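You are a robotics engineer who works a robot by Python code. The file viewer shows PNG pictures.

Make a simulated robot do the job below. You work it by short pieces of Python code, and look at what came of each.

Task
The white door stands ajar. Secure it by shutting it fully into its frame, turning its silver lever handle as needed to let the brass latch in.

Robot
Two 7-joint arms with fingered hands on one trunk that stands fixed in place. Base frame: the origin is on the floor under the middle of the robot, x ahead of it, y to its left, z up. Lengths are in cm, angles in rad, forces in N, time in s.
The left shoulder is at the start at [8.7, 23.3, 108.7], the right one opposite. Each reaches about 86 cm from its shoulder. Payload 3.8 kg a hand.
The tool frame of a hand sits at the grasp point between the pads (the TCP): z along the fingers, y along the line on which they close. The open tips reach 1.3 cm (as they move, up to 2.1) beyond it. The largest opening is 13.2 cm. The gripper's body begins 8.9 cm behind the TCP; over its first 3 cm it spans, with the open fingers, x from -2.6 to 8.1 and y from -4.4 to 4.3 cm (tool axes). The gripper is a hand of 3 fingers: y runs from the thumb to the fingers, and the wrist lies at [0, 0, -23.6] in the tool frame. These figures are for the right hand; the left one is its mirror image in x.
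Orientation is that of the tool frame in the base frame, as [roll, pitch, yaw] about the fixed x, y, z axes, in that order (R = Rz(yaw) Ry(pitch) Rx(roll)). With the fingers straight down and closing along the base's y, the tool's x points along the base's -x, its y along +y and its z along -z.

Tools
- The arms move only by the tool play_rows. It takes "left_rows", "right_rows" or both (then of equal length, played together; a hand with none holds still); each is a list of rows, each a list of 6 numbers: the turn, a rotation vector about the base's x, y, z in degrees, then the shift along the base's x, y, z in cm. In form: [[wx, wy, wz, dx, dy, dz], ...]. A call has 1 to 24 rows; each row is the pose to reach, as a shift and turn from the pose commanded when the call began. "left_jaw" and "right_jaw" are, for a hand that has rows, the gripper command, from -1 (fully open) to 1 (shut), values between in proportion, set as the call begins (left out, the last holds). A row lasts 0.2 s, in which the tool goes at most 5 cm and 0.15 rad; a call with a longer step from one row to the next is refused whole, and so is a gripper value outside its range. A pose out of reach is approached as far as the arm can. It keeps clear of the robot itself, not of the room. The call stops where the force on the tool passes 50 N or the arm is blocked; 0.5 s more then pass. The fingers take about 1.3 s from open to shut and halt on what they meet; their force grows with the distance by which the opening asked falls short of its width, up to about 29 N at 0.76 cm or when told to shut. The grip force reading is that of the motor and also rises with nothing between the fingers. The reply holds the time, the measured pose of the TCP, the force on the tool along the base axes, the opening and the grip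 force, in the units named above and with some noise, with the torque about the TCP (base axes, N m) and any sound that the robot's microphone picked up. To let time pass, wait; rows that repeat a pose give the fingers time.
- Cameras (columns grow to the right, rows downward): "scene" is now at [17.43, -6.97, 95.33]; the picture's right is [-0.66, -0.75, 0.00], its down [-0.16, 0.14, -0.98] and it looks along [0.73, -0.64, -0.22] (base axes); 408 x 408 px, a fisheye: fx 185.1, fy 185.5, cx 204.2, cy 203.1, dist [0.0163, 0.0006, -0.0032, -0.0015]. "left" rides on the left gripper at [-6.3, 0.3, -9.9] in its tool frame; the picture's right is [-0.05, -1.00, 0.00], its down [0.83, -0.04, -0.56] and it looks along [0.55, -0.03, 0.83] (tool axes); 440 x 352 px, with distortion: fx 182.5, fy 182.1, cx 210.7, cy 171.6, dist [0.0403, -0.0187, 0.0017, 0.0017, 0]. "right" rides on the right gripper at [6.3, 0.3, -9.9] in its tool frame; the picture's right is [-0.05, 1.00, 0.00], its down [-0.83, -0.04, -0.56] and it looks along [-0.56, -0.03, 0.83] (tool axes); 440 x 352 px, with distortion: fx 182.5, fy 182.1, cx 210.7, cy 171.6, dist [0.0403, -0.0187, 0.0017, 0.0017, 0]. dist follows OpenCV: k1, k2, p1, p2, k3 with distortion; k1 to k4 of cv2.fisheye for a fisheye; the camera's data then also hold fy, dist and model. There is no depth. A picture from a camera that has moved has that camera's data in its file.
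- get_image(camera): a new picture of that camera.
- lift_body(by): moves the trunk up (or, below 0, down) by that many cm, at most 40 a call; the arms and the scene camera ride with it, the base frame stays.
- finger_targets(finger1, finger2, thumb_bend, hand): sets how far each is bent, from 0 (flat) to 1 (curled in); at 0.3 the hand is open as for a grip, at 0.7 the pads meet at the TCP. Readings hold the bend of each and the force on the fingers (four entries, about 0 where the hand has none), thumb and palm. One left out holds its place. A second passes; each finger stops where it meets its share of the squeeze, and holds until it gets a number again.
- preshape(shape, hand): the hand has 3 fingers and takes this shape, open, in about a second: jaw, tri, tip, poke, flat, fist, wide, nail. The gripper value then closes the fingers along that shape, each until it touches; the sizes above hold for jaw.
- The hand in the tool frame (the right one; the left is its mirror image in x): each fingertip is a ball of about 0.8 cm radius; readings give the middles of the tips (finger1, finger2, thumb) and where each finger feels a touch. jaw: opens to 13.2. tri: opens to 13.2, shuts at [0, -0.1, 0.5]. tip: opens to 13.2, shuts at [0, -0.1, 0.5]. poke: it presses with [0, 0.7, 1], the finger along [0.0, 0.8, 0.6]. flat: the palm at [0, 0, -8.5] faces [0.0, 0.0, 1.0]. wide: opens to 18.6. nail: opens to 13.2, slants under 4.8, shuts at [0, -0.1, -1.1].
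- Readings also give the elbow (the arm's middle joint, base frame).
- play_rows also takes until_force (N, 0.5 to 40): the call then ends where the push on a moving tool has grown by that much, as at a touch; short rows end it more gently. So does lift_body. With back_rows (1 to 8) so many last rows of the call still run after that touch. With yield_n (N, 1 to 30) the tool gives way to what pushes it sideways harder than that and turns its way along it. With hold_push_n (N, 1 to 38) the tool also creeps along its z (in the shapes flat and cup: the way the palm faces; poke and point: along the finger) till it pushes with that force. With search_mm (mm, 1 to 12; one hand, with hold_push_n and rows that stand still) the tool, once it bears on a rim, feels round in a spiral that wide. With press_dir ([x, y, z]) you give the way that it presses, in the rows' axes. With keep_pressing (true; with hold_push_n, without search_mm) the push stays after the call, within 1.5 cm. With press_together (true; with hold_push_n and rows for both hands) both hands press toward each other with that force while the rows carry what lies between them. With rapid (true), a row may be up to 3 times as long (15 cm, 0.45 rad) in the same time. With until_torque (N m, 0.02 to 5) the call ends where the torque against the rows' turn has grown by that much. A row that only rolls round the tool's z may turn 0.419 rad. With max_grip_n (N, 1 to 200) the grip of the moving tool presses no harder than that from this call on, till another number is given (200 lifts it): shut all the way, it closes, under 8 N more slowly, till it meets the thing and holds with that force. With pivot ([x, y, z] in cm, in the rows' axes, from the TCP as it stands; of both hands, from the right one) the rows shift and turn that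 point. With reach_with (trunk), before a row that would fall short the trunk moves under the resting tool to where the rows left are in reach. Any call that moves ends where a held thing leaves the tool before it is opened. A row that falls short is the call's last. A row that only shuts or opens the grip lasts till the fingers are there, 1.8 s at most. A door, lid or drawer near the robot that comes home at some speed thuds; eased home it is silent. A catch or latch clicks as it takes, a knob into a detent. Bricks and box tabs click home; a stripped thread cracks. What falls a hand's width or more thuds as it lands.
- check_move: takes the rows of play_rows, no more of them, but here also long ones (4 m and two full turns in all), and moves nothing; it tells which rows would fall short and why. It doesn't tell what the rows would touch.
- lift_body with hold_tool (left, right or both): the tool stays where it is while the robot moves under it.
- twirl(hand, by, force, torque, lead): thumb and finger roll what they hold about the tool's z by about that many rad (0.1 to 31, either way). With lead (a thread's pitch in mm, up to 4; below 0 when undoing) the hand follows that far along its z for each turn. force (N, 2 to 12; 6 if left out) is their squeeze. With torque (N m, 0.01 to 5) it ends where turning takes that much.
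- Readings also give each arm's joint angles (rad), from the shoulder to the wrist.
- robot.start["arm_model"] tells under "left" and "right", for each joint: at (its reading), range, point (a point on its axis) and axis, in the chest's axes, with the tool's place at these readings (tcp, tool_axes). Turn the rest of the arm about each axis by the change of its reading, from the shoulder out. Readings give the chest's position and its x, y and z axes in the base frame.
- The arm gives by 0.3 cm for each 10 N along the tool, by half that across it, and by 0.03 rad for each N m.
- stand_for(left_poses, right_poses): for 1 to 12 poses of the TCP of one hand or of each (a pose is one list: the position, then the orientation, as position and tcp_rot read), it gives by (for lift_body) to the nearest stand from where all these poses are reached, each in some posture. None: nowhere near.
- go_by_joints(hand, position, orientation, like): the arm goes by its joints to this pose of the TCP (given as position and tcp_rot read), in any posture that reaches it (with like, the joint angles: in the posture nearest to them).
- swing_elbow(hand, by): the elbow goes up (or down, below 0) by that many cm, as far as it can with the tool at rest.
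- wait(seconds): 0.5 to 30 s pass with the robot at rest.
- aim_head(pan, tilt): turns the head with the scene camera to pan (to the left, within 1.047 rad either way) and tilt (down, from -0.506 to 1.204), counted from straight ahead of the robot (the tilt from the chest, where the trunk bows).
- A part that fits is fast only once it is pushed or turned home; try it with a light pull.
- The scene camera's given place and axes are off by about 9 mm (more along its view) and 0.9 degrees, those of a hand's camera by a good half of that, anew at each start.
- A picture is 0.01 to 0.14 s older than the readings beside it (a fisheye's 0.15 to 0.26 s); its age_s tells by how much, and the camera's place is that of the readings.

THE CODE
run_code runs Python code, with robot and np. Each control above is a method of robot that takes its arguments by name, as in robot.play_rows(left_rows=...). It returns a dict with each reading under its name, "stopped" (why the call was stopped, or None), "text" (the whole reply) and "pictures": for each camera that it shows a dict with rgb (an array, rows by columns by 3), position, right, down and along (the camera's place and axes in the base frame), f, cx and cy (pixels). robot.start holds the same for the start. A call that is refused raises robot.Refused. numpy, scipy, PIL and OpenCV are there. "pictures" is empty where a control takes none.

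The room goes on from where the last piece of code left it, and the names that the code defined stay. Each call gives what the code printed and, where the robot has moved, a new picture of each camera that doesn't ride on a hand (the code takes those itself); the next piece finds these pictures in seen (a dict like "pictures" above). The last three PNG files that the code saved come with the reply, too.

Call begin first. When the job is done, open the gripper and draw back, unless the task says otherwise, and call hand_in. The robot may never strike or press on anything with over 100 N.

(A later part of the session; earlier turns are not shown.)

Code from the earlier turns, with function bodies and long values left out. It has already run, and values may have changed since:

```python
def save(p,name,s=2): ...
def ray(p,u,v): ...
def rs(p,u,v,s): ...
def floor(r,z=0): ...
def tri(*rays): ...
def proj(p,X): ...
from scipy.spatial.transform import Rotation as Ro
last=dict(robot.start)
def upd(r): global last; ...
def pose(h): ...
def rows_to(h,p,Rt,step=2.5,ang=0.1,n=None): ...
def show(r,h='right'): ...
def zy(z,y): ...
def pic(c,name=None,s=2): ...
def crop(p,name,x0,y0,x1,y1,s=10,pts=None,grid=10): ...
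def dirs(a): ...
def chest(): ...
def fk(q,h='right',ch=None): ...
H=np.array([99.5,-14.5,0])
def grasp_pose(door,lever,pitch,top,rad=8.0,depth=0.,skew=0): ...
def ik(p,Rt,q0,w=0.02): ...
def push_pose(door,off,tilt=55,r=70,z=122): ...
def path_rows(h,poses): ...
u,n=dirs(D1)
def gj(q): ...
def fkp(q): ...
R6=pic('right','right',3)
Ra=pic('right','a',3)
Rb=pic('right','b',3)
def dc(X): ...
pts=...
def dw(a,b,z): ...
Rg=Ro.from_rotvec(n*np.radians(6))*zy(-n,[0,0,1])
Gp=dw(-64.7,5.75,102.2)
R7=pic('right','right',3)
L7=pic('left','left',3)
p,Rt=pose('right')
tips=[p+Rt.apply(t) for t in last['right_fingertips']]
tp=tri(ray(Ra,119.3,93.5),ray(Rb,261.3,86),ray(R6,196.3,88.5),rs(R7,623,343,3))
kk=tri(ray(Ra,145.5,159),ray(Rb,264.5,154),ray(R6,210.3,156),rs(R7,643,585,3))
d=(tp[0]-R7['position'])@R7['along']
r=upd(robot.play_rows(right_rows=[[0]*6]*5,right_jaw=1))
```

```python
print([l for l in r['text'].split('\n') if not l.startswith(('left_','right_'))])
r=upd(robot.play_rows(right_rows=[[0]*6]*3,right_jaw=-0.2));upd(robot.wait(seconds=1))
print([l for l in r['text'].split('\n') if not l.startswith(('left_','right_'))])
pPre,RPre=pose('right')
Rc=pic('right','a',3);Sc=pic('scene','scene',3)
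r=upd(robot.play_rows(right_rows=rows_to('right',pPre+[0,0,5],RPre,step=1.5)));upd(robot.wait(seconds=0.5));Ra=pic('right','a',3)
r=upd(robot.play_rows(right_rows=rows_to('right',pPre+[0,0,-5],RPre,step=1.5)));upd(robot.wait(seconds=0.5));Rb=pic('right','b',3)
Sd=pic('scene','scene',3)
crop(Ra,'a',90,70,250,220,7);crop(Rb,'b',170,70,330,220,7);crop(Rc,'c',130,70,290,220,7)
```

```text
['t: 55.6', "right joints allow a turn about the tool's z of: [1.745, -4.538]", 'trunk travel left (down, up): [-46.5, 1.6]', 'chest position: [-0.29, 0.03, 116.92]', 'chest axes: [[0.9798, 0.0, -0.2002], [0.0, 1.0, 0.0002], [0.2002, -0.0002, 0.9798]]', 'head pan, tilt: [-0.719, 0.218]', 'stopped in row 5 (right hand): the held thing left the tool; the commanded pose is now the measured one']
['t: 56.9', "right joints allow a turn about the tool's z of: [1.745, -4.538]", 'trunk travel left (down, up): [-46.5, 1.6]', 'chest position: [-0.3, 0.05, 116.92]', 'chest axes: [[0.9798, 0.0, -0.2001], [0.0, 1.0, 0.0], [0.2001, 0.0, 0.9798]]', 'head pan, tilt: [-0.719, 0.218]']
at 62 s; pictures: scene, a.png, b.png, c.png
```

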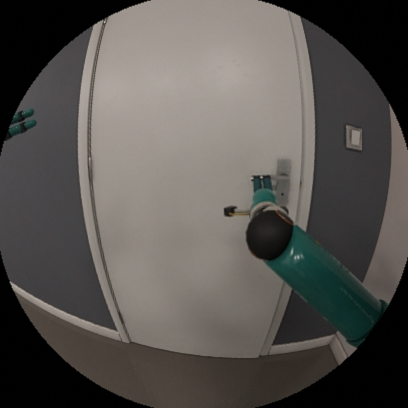

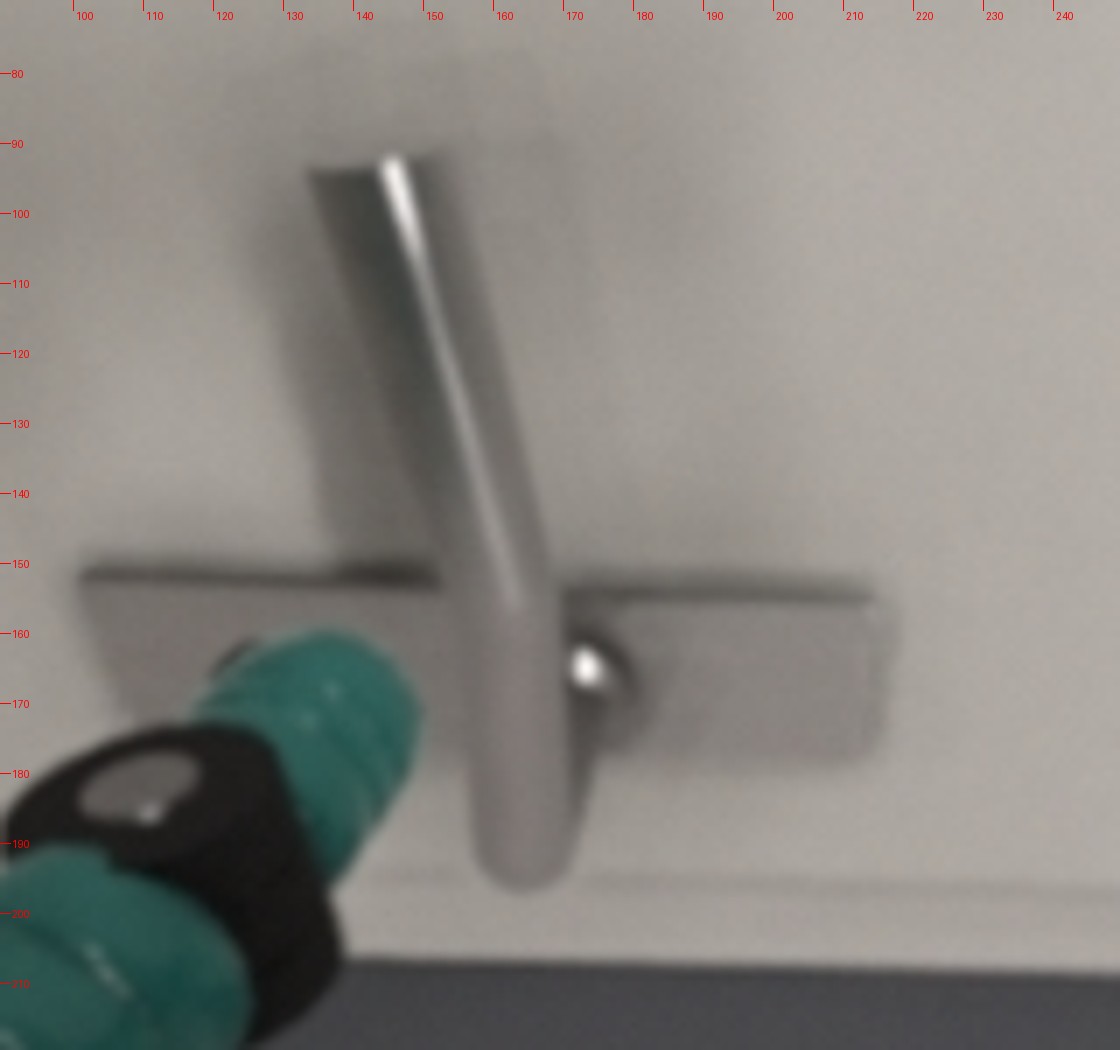

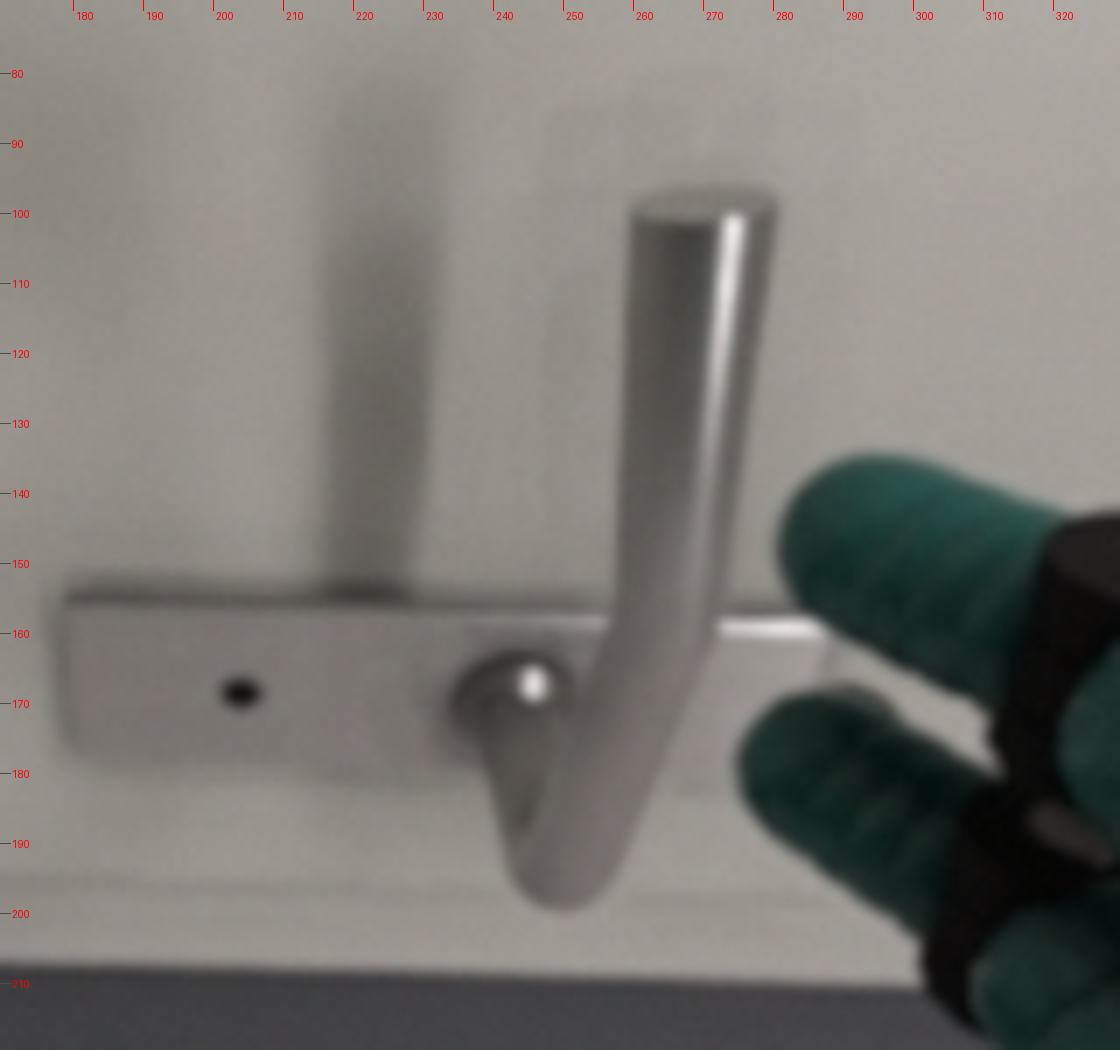

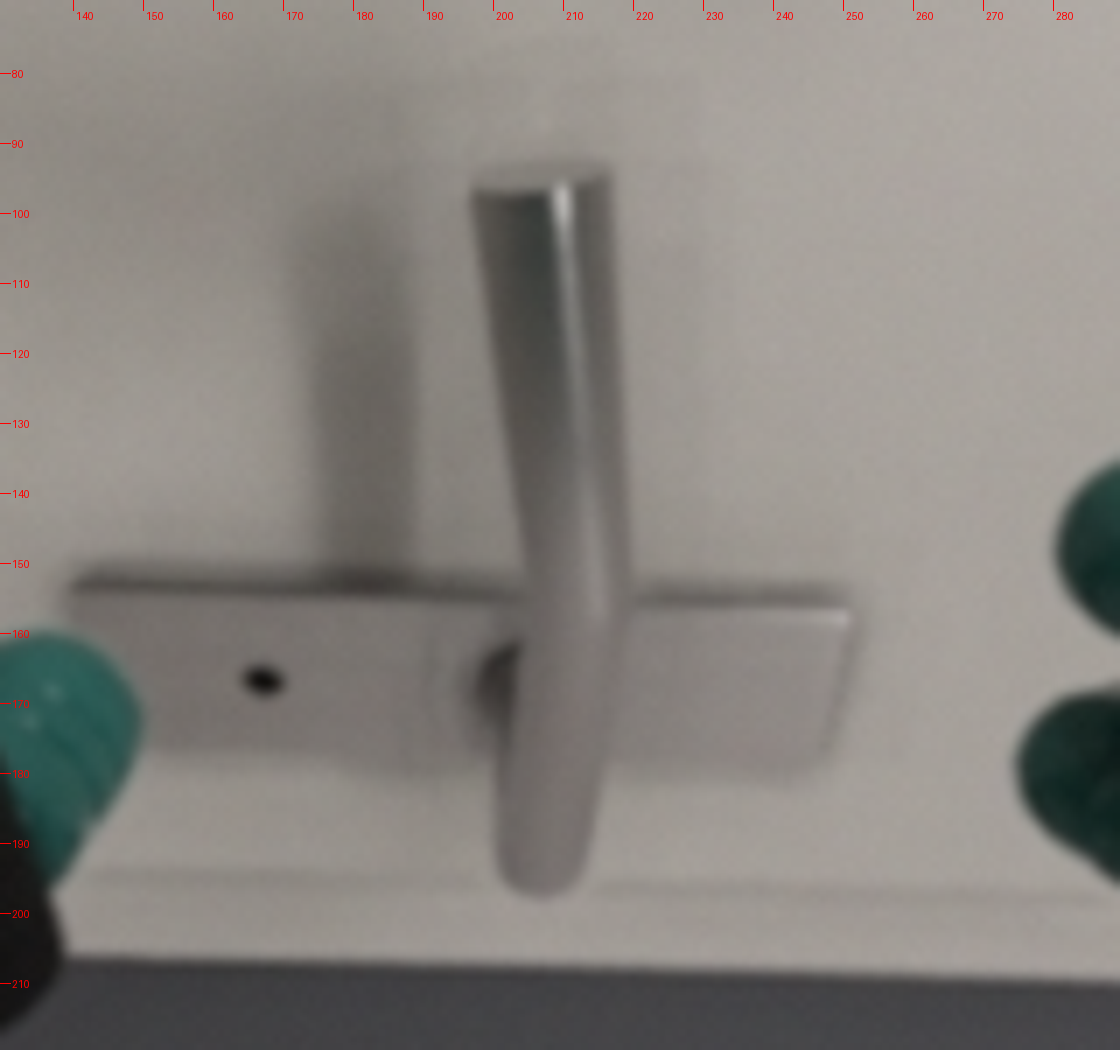

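```python
pts2={'tip':tri(ray(Ra,143.7,92.5),ray(Rb,270,99),ray(Rc,206.7,95)),
'kink':tri(ray(Ra,161.5,155),ray(Rb,264.7,160),ray(Rc,212,157)),
'corner':tri(ray(Ra,164,191),ray(Rb,250.3,194),ray(Rc,207,192)),
'key':tri(ray(Rb,204,168.5),ray(Rc,167.2,166.7)),
'BL':tri(ray(Ra,100.5,152),ray(Rb,179,155),ray(Rc,139.5,153.3))}
for k,v in pts2.items():
    a=pts[k][0]-H;b=v[0]-H
    print(k,v,dc(v[0]),'dang',np.degrees(np.arctan2(a[0]*b[1]-a[1]*b[0],a[:2]@b[:2])).round(2),'r',np.linalg.norm(a[:2]).round(2),np.linalg.norm(b[:2]).round(2))
crop(Sd,'a',240,130,330,220,10);crop(Sd,'b',220,310,300,380,12)
```

```text
tip (array([ 50.07, -51.09, 101.63]), [0.07, 0.05, 0.05]) [-61.5   -0.33 101.63] dang 5.53 r 61.61 61.5
kink (array([ 45.47, -54.43, 102.42]), [0.06, 0.06, 0.1]) [-67.18  -0.31 102.42] dang 5.5 r 67.25 67.18
corner (array([ 41.72, -58.12, 102.05]), [0.07, 0.08, 0.04]) [-72.39  -1.07 102.05] dang 5.4 r 72.36 72.4
key (array([ 44.76, -61.81,  96.45]), [0.04, 0.04]) [-72.11  -5.85  96.45] dang 5.35 r 72.5 72.35
BL (array([ 46.32, -60.77,  93.04]), [0.08, 0.1, 0.07]) [-70.24  -5.93  93.04] dang 5.35 r 70.56 70.49
at 62 s; pictures: a.png, b.png
```

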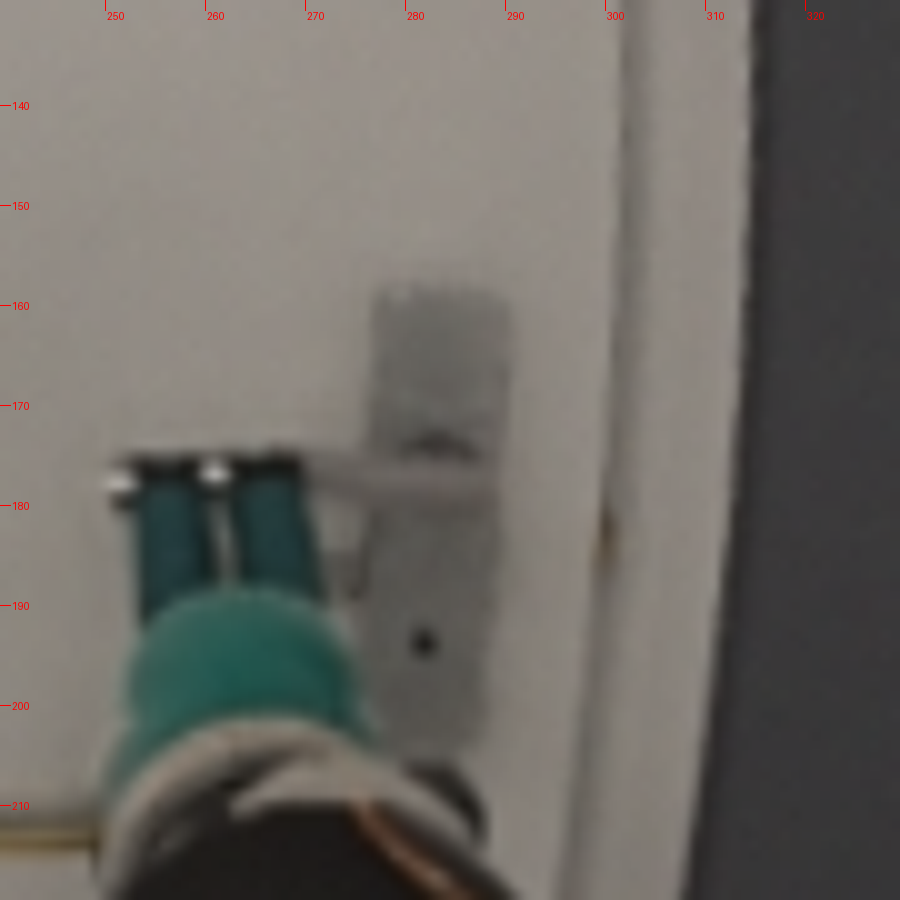

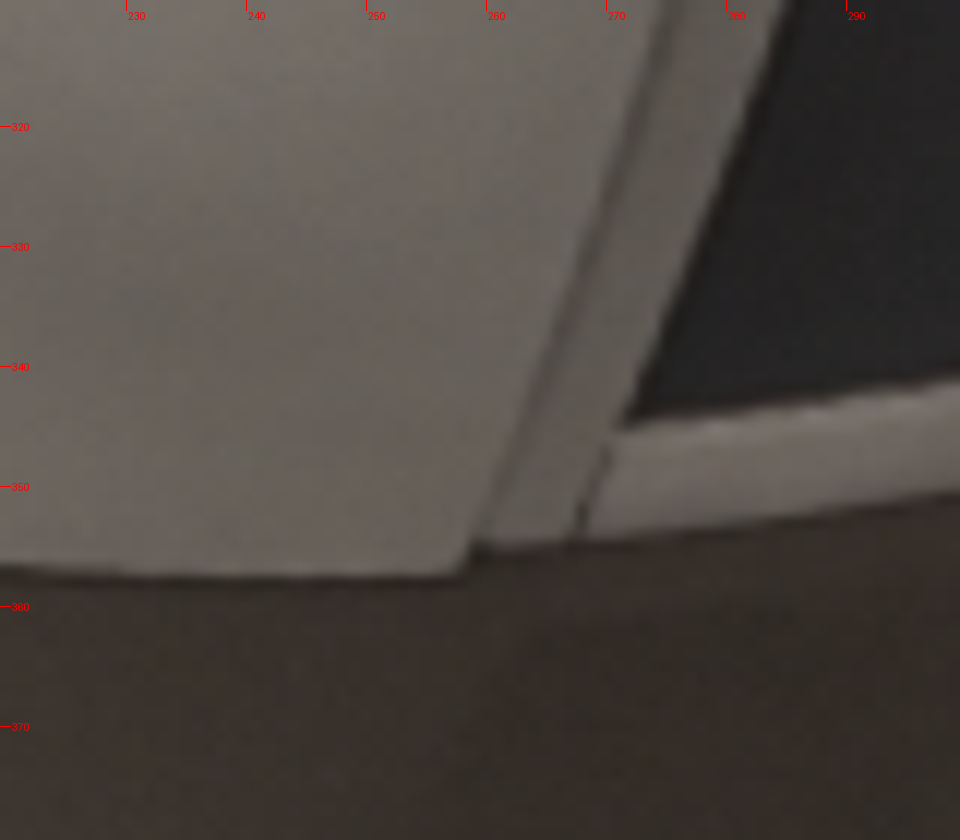

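```python
D1=41.65;u,n=dirs(D1)
for k,v in pts2.items(): print(k,dc(v[0]))
Rg=Ro.from_rotvec(n*np.radians(6))*zy(-n,[0,0,1])
Gp=dw(-64.9,4.2,102.05)
r=upd(robot.play_rows(right_rows=rows_to('right',Gp+6*n,Rg,step=1.2),right_jaw=0.2))
r=upd(robot.play_rows(right_rows=rows_to('right',Gp,Rg,step=0.5),until_force=3));show(r)
R9=pic('right','a',2)
r=upd(robot.play_rows(right_rows=[[0]*6]*10,right_jaw=1,max_grip_n=7));print(r['text'][r['text'].find('right_position'):])
R10=pic('right','b',2)
```

```text
tip [-61.25   5.51 101.63]
kink [-66.91   6.07 102.42]
corner [-72.16   5.81 102.05]
key [-72.34   1.03  96.45]
BL [-70.49   0.77  93.04]
stopped None t 66.9
  position [48.25, -54.43, 102.07]
  tcp_rot [1.572, 0.107, 0.728]
  force [0.3, -0.1, -0.2]
  ft_torque [-0.02, 0.0, -0.03]
  opening 5.25
  finger_force 0.0
  finger forces [0.0, 0.1, 0.0, 0.0, 0.0, 0.0]
  elbow [6.5, -38.65, 87.97]
  joint angles [0.225, 0.456, 0.223, 2.101, -0.677, -1.079, 0.787]
right_position: [48.23, -54.44, 102.05]
right_tcp_rot: [1.572, 0.107, 0.728]
right_force: [-0.3, -0.7, -1.1]
right_mean force: [-0.02, -0.23, -0.27]
right_ft_torque: [-0.02, -0.05, -0.01]
right_opening: 0.0
right_finger_force: 6.4
right_shape: jaw
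right_bend: [0.72, 0.72, 0.71]
right_finger forces: [0.0, 0.0, 0.0, 0.0, 0.1, 0.0]
right_fingertips: [[1.22, 0.41, 0.44], [-1.25, 0.26, 0.34], [-0.03, -0.54, 0.28]]
right_joint angles: [0.223, 0.456, 0.223, 2.101, -0.679, -1.077, 0.787]
right_elbow: [5.96, -38.75, 87.67]
right joints allow a turn about the tool's z of: [2.618, -4.887]
trunk travel left (down, up): [-46.5, 1.6]
chest position: [-0.32, 0.04, 116.94]
chest axes: [[0.98, 0.0, -0.199], [0.0, 1.0, 0.0001], [0.199, -0.0001, 0.98]]
head pan, tilt: [-0.719, 0.218]
at 71 s; pictures: scene, a.png, b.png
```

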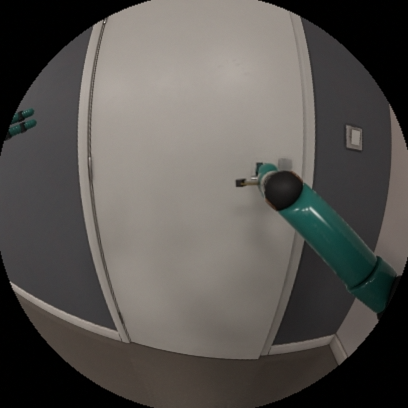

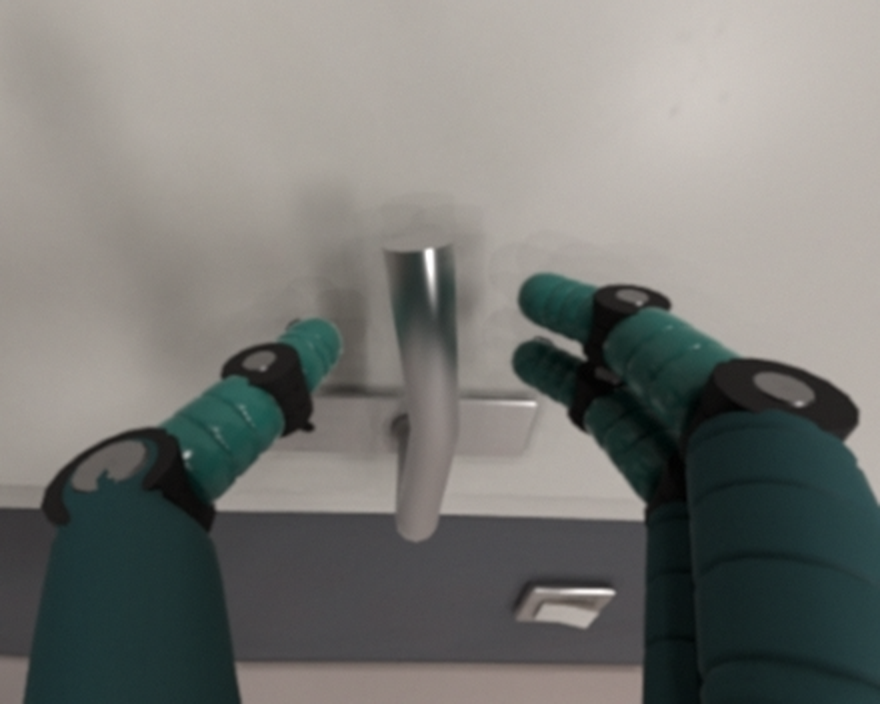

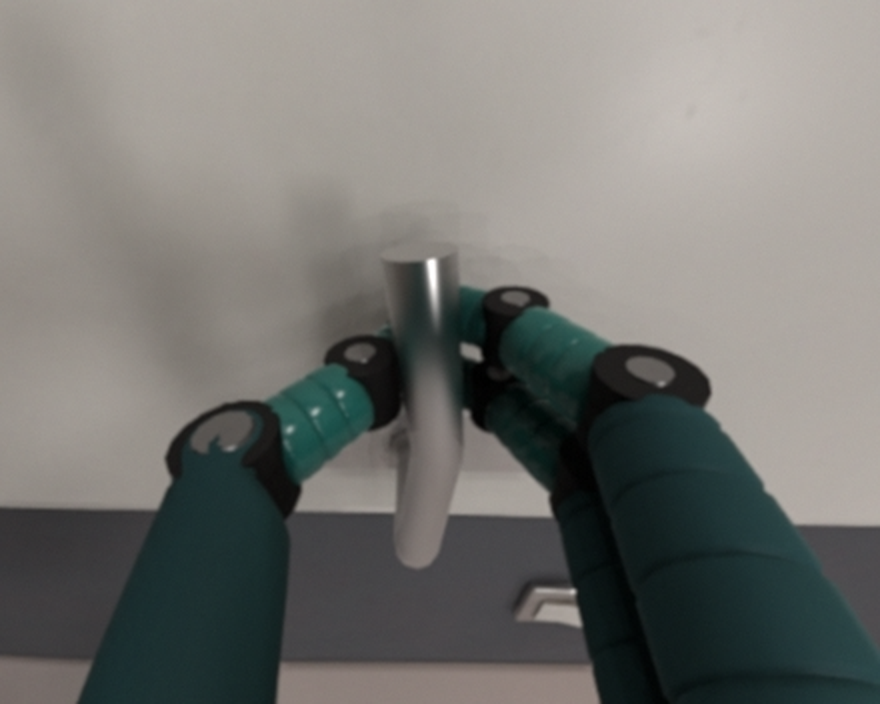

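```python
def sh(r):
    F=np.array(r.get('right_mean force',r['right_force']));T=np.array(r['right_ft_torque'])
    print('pos',dc(r['right_position']),'F(u,n,z)',np.round([F@u,F@n,F[2]],1),'T',np.round([T@u,T@n,T[2]],2),'fing',r['right_finger forces'],r['right_fingertips'],r['stopped'])
    for l in r['text'].split('\n'):
        if not l.startswith(('left_','right_','t:','right joints','trunk','chest','head','stopped')): print('   >>',l)
    ex={k:v for k,v in r.items() if 'touch' in k}
    if ex: print('   ',ex)
r=upd(robot.play_rows(right_rows=[[0]*6]*2,right_jaw=1,max_grip_n=200));sh(r)
r=upd(robot.play_rows(right_rows=rows_to('right',dw(-64.6,1.9,102.05),Rg,step=0.25),until_force=4));sh(r)
r=upd(robot.play_rows(right_rows=rows_to('right',dw(-64.6,1.9,99.3),Rg,step=0.25),until_force=2));sh(r)
R11=pic('right','a',2)
```

```text
pos [-64.86   4.26 101.9 ] F(u,n,z) [-0.1 -0.4 -1.8] T [-0.06  0.02 -0.02] fing [0.1, 0.0, 0.0, 0.0, 0.8, 0.0] [[1.2, 0.12, 0.22], [-1.2, -0.11, 0.3], [0.02, -0.23, 0.13]] None
    {'right_touch': [None, None, [0.13, -0.59, -1.71]]}
pos [-64.73   1.81 102.26] F(u,n,z) [ 0.2 -0.2  0. ] T [ 0.01  0.02 -0.01] fing [0.0, 0.0, 0.0, 0.1, 0.1, 0.0] [[1.2, 0.12, 0.22], [-1.2, -0.11, 0.3], [-0.02, -0.07, 0.1]] None
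pos [-64.71   1.86 100.32] F(u,n,z) [ 0.1 -0.3  1.5] T [ 0.05 -0.    0.  ] fing [0.0, 1.0, 0.1, 0.0, 0.0, 0.1] [[1.2, 0.12, 0.22], [-1.2, -0.11, 0.3], [-0.02, -0.07, 0.1]] stopped in row 9 (right hand): the force on the tool changed by as much as was asked; the commanded pose now lies on the row's line, as far along as the tool got
    {'right_touch': [None, [-1.2, 2.49, -4.33], None]}
at 76 s; pictures: scene, a.png
```

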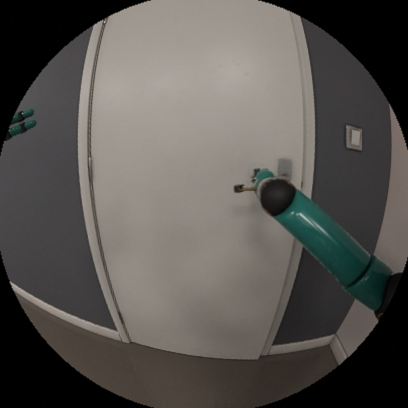

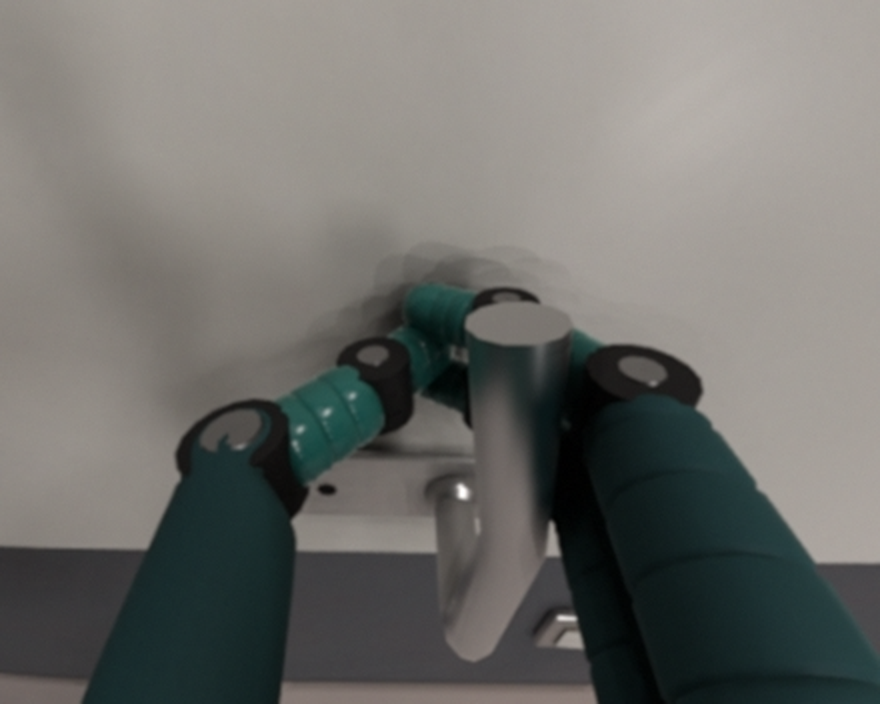

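```python
SP=dw(-72.4,0,102.0)
p0,R0=pose('right')
def lp(lever,push=0.):
    Rl=Ro.from_rotvec(n*np.radians(lever))
    G=SP+Rl.apply(p0-SP);Rt=Rl*R0
    Rd=Ro.from_rotvec([0,0,push/66.])
    return H+Rd.apply(G-H),Rd*Rt
cur=0
def turn(to,push=0.,uf=15,step=2.0,**k):
    global cur
    m=int(np.ceil(abs(to-cur)/step))
    r=upd(robot.play_rows(right_rows=path_rows('right',[lp(a,push) for a in np.linspace(cur,to,m+1)[1:]]),until_force=uf,**k))
    cur=to;print(to,end=' ');sh(r);return r
for a in (10,20,28):
    r=turn(a)
    if r['stopped']:break
R12=pic('right','a',2);S12=pic('scene','scene',3);crop(S12,'b',240,130,330,220,10)
```

```text
10 pos [-65.1    2.    99.16] F(u,n,z) [ 0.9 -0.1  1.8] T [ 0.08  0.03 -0.03] fing [0.3, 2.3, 0.0, 0.1, 0.0, 0.0] [[1.2, 0.12, 0.22], [-1.2, -0.11, 0.3], [-0.02, -0.07, 0.1]] None
    {'right_touch': [None, [-1.17, 2.49, -4.25], None]}
20 pos [-65.64   1.77  97.68] F(u,n,z) [0.3 0.5 1.9] T [ 0.14  0.02 -0.05] fing [0.2, 3.1, 0.0, 0.0, 0.0, 0.1] [[1.2, 0.12, 0.22], [-1.2, -0.11, 0.3], [-0.02, -0.07, 0.1]] None
    {'right_touch': [None, [-1.24, 2.46, -4.36], None]}
28 pos [-66.27   1.99  97.09] F(u,n,z) [ 3.3 -0.1  1.8] T [ 0.07  0.05 -0.14] fing [0.9, 2.8, 0.1, 0.0, 0.0, 0.0] [[1.2, 0.12, 0.22], [-1.2, -0.11, 0.3], [-0.02, -0.07, 0.1]] None
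    {'right_touch': [[1.21, 2.41, -3.62], [-1.11, 2.49, -4.29], None]}
at 81 s; pictures: scene, a.png, scene.png, b.png
```

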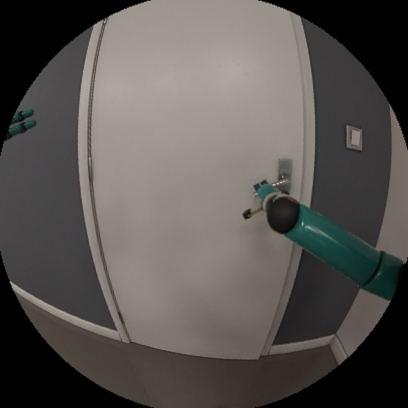

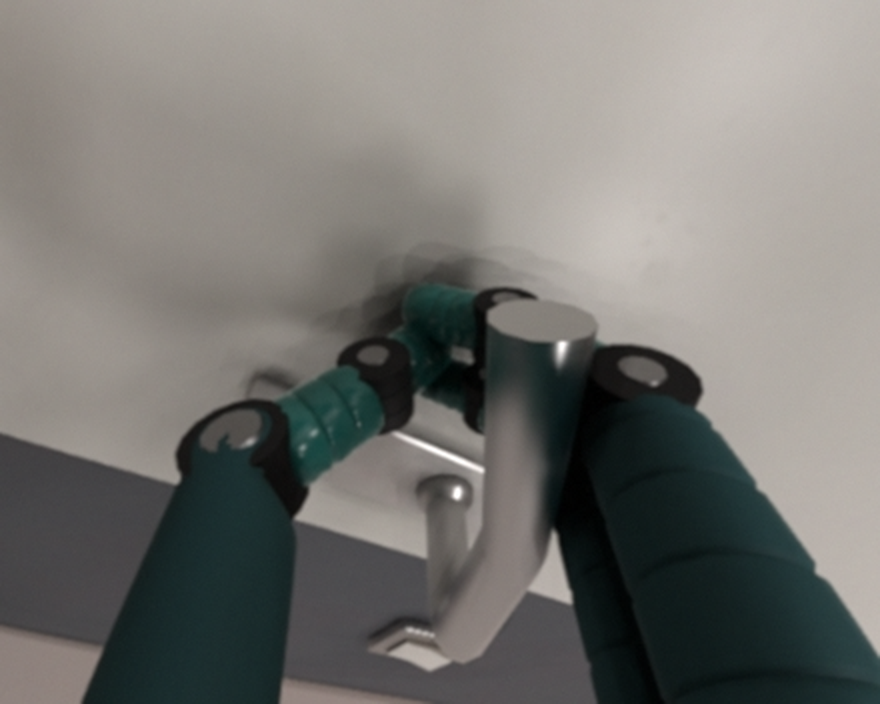

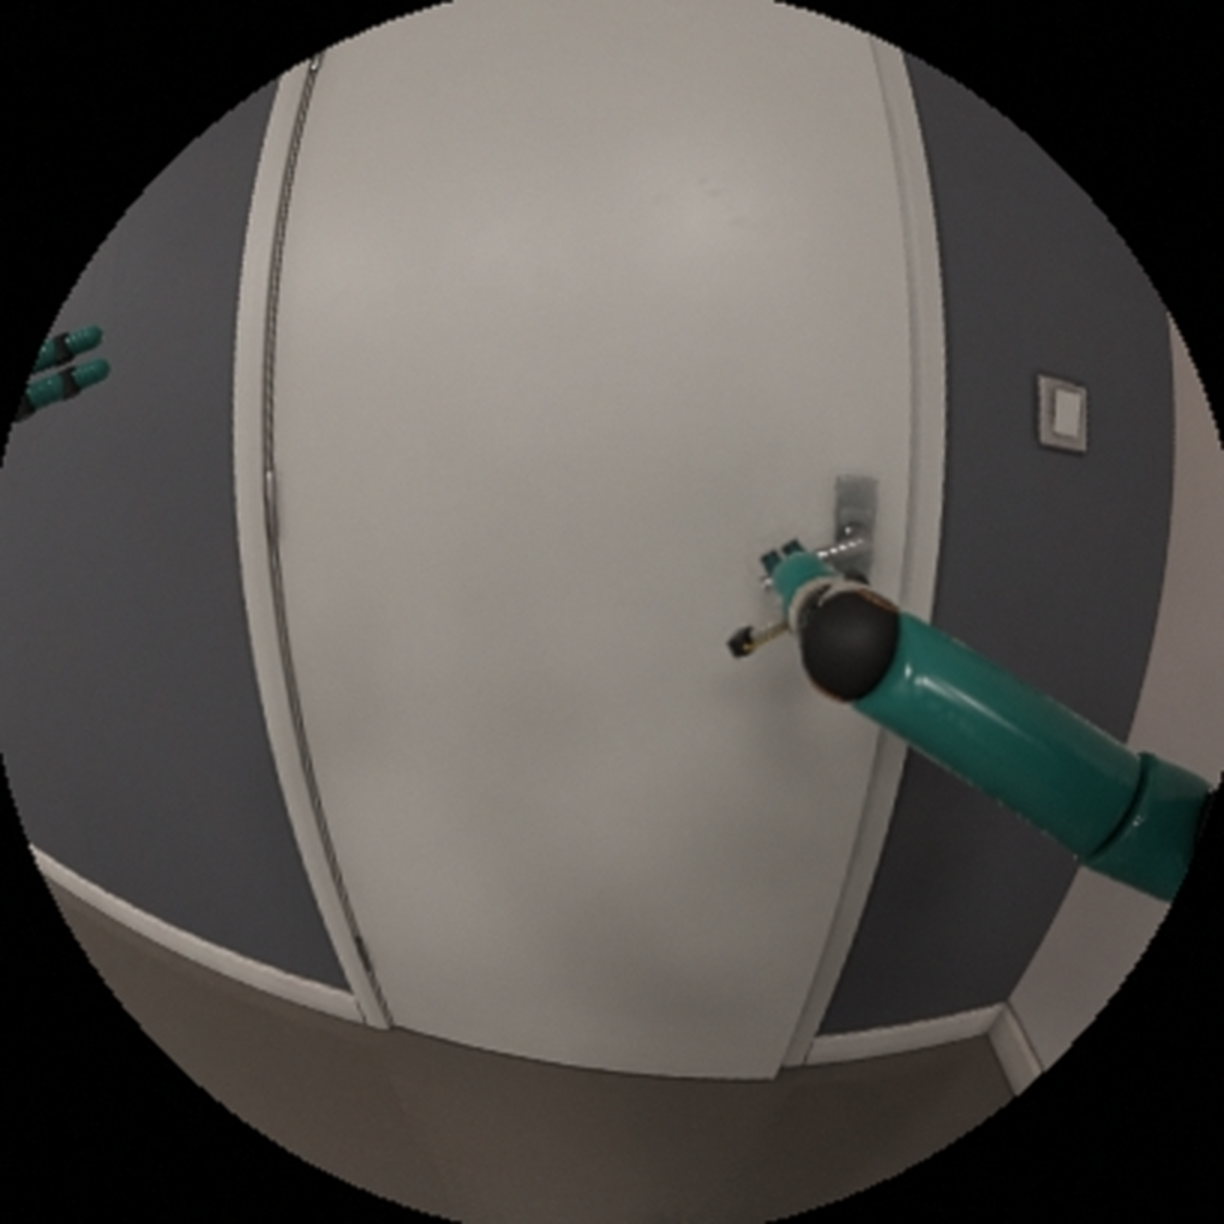

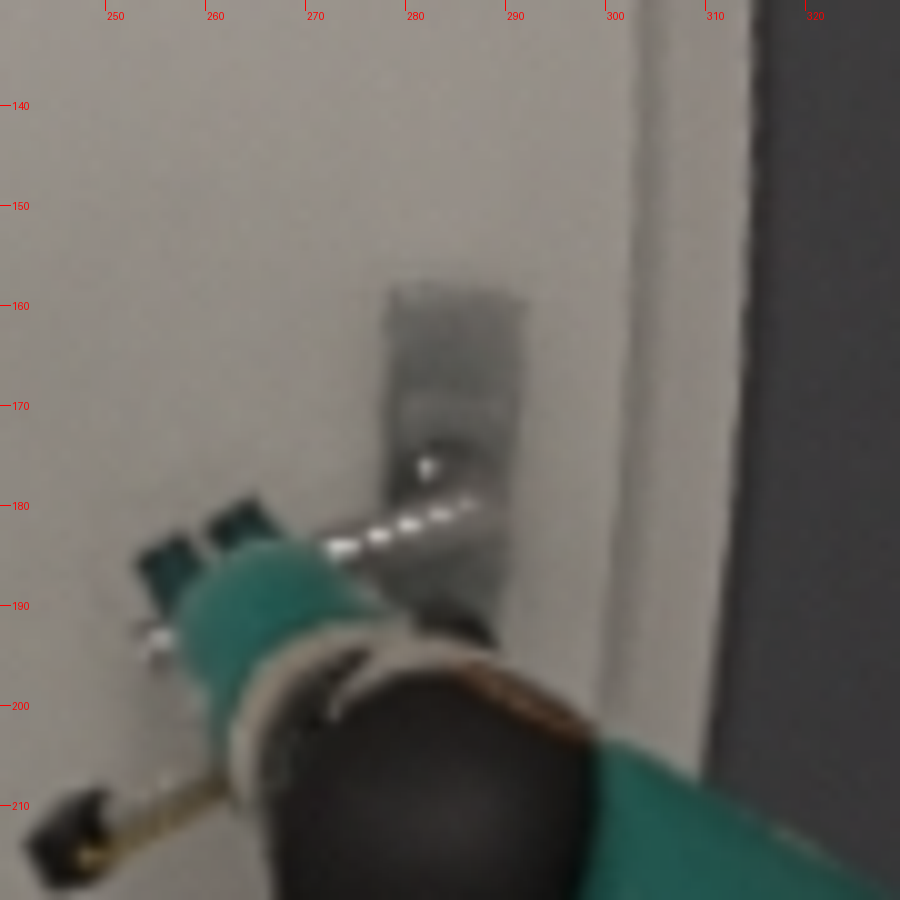

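```python
for a in (34,40,46,52):
    r=turn(a,uf=4,step=1.0)
    if r['stopped'] or np.linalg.norm(r['right_force'])>9:break
def lever_now():
    p,Rt=pose('right');return np.degrees((Rt*R0.inv()).as_rotvec()@n)
print(lever_now());show(r)
R13=pic('right','a',2)
```

```text
34 pos [-66.94   1.63  96.22] F(u,n,z) [3.9 0.4 2.3] T [ 0.07  0.06 -0.21] fing [0.8, 4.3, 0.0, 0.0, 0.0, 0.1] [[1.2, 0.12, 0.22], [-1.2, -0.11, 0.3], [-0.02, -0.07, 0.1]] None
    {'right_touch': [[1.2, 2.58, -3.57], [-1.17, 2.56, -4.37], None]}
40 pos [-67.67   1.96  95.79] F(u,n,z) [ 4.  -0.6  2.3] T [ 0.16  0.01 -0.17] fing [0.9, 4.1, 0.0, 0.0, 0.0, 0.0] [[1.2, 0.12, 0.22], [-1.2, -0.11, 0.3], [-0.02, -0.07, 0.1]] None
    {'right_touch': [[1.28, 2.55, -3.58], [-1.06, 2.62, -4.37], None]}
46 pos [-67.96   1.82  95.53] F(u,n,z) [ 3.5 -0.3  1.9] T [ 0.1  -0.01 -0.11] fing [1.8, 2.2, 0.0, 0.1, 0.1, 0.0] [[1.2, 0.12, 0.22], [-1.2, -0.11, 0.3], [-0.02, -0.07, 0.1]] stopped in row 6 (right hand): the force on the tool changed by as much as was asked; the commanded pose now lies on the row's line, as far along as the tool got
    {'right_touch': [[1.17, 2.56, -3.61], [-1.06, 2.51, -4.41], None]}
45.321536638810635
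stopped stopped in row 6 (right hand): the force on the tool changed by as much as was asked; the commanded pose now lies on the row's line, as far along as the tool got t 85.7
  position [47.51, -58.3, 95.53]
  tcp_rot [1.585, 0.899, 0.73]
  force [2.8, 2.1, 1.9]
  ft_torque [0.08, 0.06, -0.11]
  opening 0.0
  finger_force 29.0
  finger forces [1.8, 2.2, 0.0, 0.1, 0.1, 0.0]
  elbow [2.71, -44.58, 91.28]
  joint angles [0.094, 0.681, 0.077, 1.939, -0.733, -1.07, 0.412]
at 86 s; pictures: scene, a.png
```

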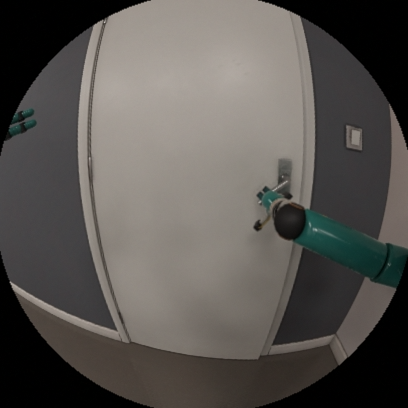

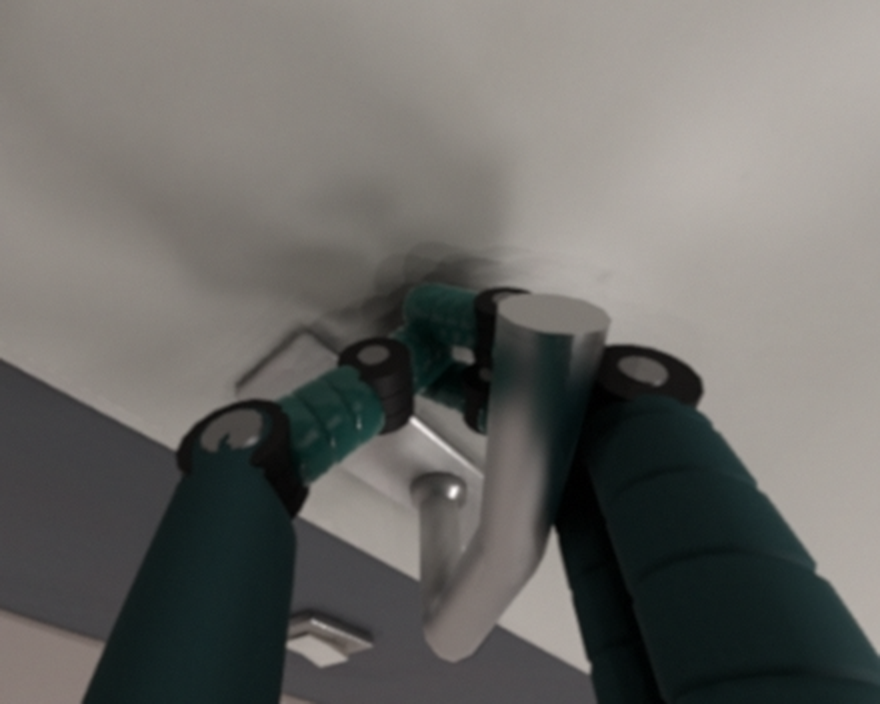

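```python
cur=45.0
def push_now():
    p=pose('right')[0]-H;a=lp(cur,0)[0]-H
    return 66*np.arctan2(a[0]*p[1]-a[1]*p[0],a[:2]@p[:2])
r=upd(robot.play_rows(right_rows=path_rows('right',[lp(cur,x) for x in np.linspace(0,5.5,25)[1:]]),until_force=7));sh(r);print(push_now())
r=upd(robot.wait(seconds=0.5));sh(r)
R14=pic('right','a',2);S14=pic('scene','scene',3);crop(S14,'b',220,310,300,380,12)
```

```text
pos [-67.84  -2.28  95.44] F(u,n,z) [1.7 2.1 3.2] T [ 0.14 -0.01 -0.12] fing [0.8, 3.4, 0.0, 0.0, 0.1, 0.1] [[1.2, 0.12, 0.22], [-1.2, -0.11, 0.3], [-0.02, -0.07, 0.1]] stopped in row 21 (right hand): the force on the tool changed by as much as was asked; the commanded pose now lies on the row's line, as far along as the tool got
   >> heard: click
    {'right_touch': [[1.18, 2.6, -4.24], [-1.12, 2.49, -4.5], None]}
4.0137180879867485
pos [-67.84  -2.29  95.44] F(u,n,z) [2.5 1.9 2.6] T [ 0.11 -0.02 -0.14] fing [0.7, 3.5, 0.1, 0.1, 0.1, 0.0] [[1.2, 0.12, 0.22], [-1.2, -0.11, 0.3], [-0.02, -0.07, 0.1]] None
    {'right_touch': [[1.17, 2.6, -4.29], [-1.06, 2.52, -4.5], None]}
at 91 s; pictures: scene, a.png, scene.png, b.png
```

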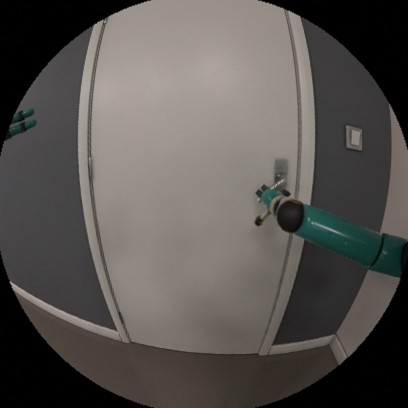

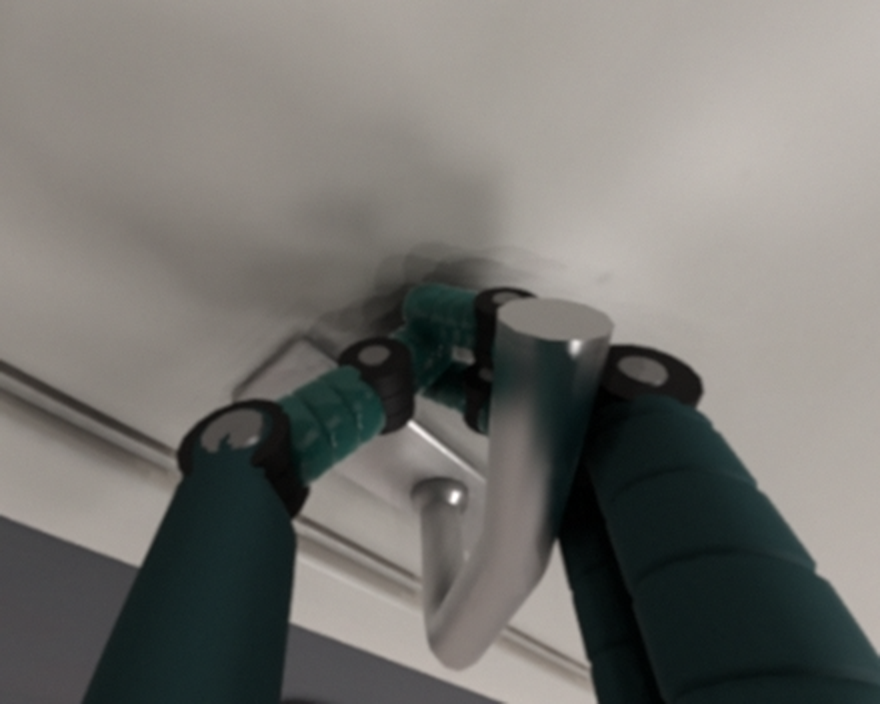

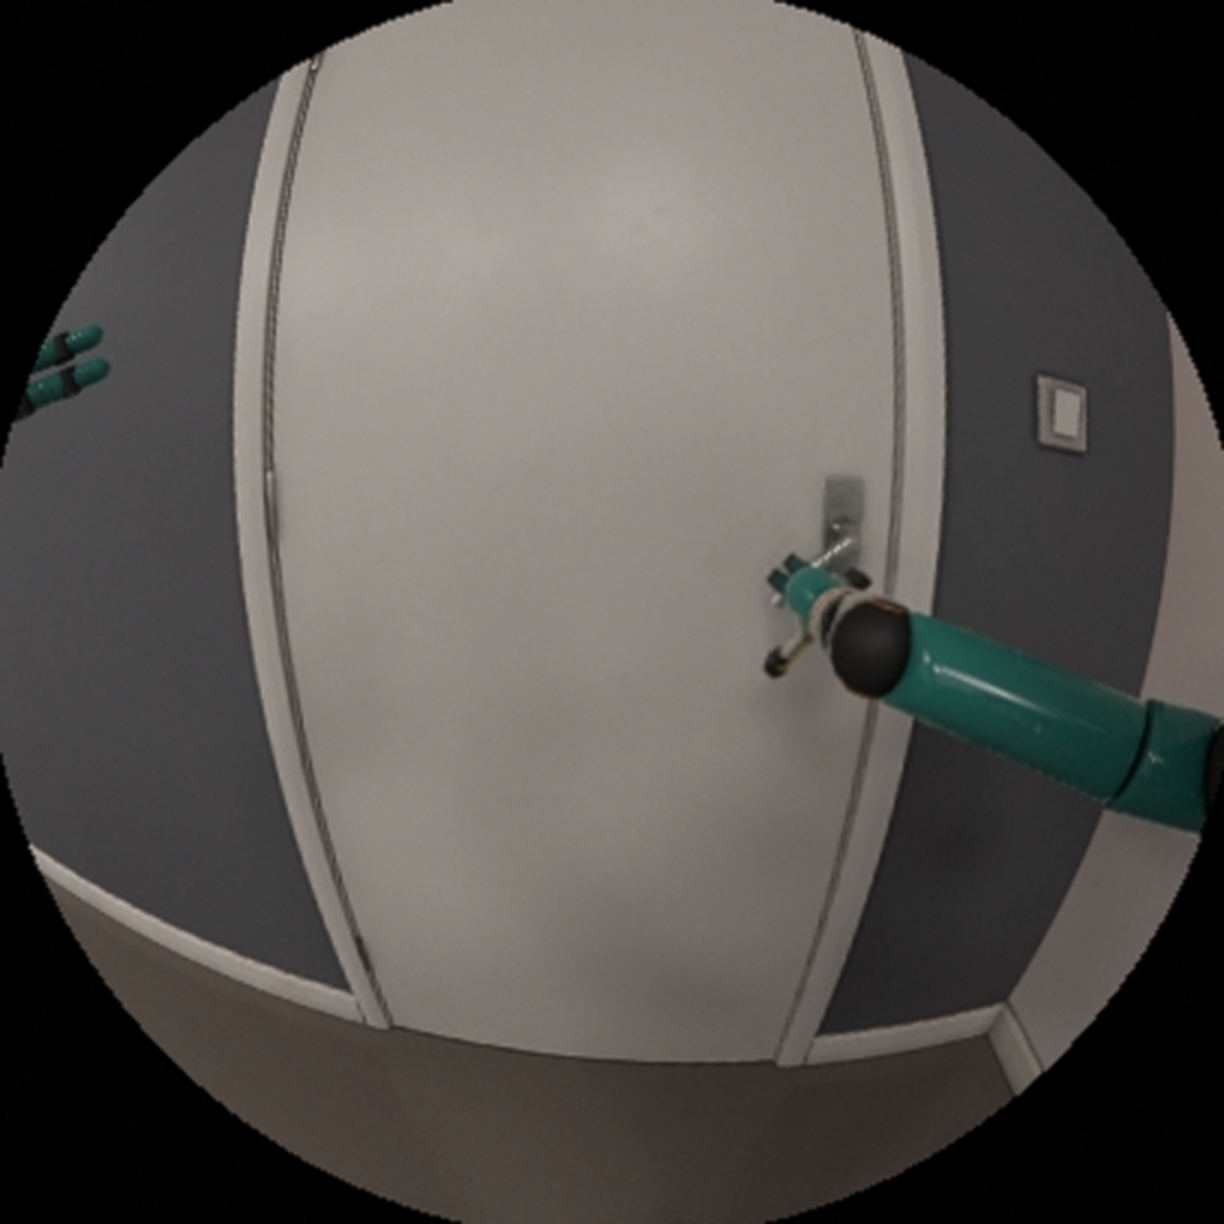

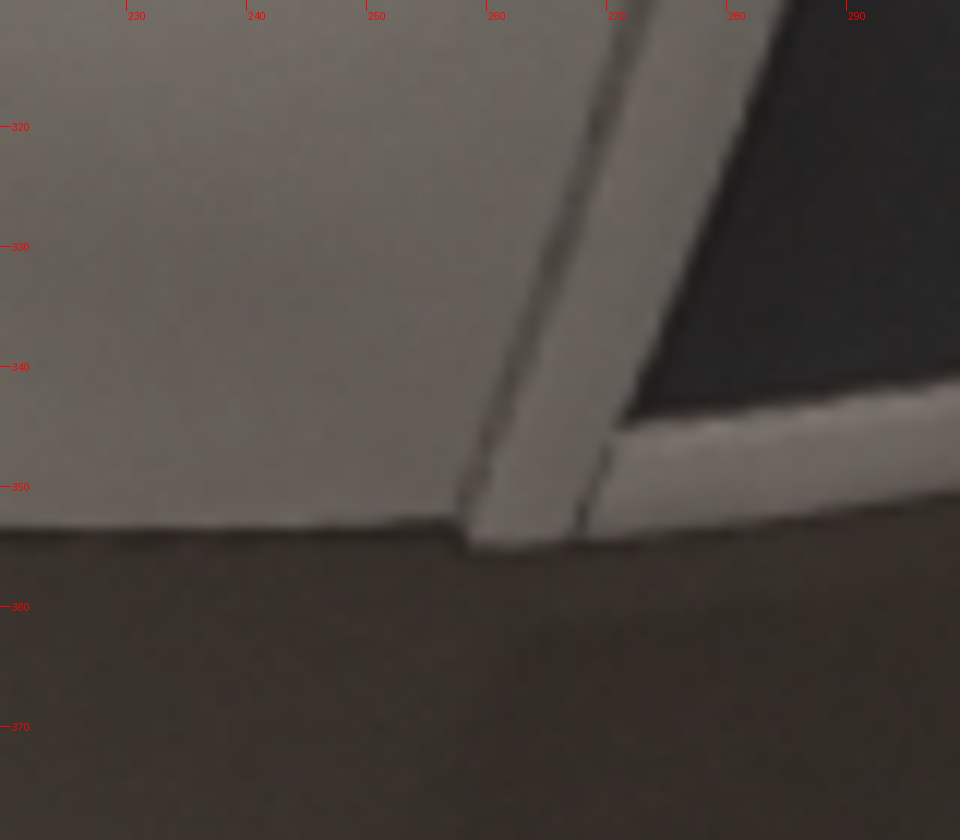

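```python
u,n0=dirs(D1)
x=push_now()
for i in range(5):
    x+=0.12
    r=upd(robot.play_rows(right_rows=[list(np.r_[0,0,0,-0.12*dirs(45.1)[1]])]*3));print(round(push_now(),2),end=' ');sh(r)
    F=np.array(r.get('right_mean force',r['right_force']))
    if F@n>8 or r['stopped']:break
```

```text
4.03 pos [-67.81  -2.3   95.46] F(u,n,z) [2.  4.2 2.9] T [ 0.09 -0.01 -0.13] fing [0.5, 3.4, 0.0, 0.0, 0.1, 0.0] [[1.2, 0.12, 0.22], [-1.2, -0.11, 0.3], [-0.02, -0.07, 0.1]] None
    {'right_touch': [[1.2, 2.61, -4.24], [-1.09, 2.51, -4.62], None]}
4.1 pos [-67.69  -2.36  95.58] F(u,n,z) [0.7 6.4 4.7] T [ 0.08  0.   -0.14] fing [0.5, 3.3, 0.0, 0.0, 0.1, 0.1] [[1.2, 0.12, 0.22], [-1.2, -0.11, 0.3], [-0.02, -0.07, 0.1]] None
    {'right_touch': [[1.09, 2.57, -4.32], [-1.11, 2.48, -4.56], None]}
4.11 pos [-67.7   -2.37  95.58] F(u,n,z) [1.6 8.5 4.3] T [ 0.08  0.01 -0.1 ] fing [0.6, 3.5, 0.0, 0.0, 0.0, 0.0] [[1.2, 0.12, 0.22], [-1.24, -0.12, 0.17], [-0.02, -0.07, 0.1]] None
    {'right_touch': [[1.22, 2.57, -4.29], [-1.12, 2.49, -4.58], None]}
at 93 s; pictures: scene
```

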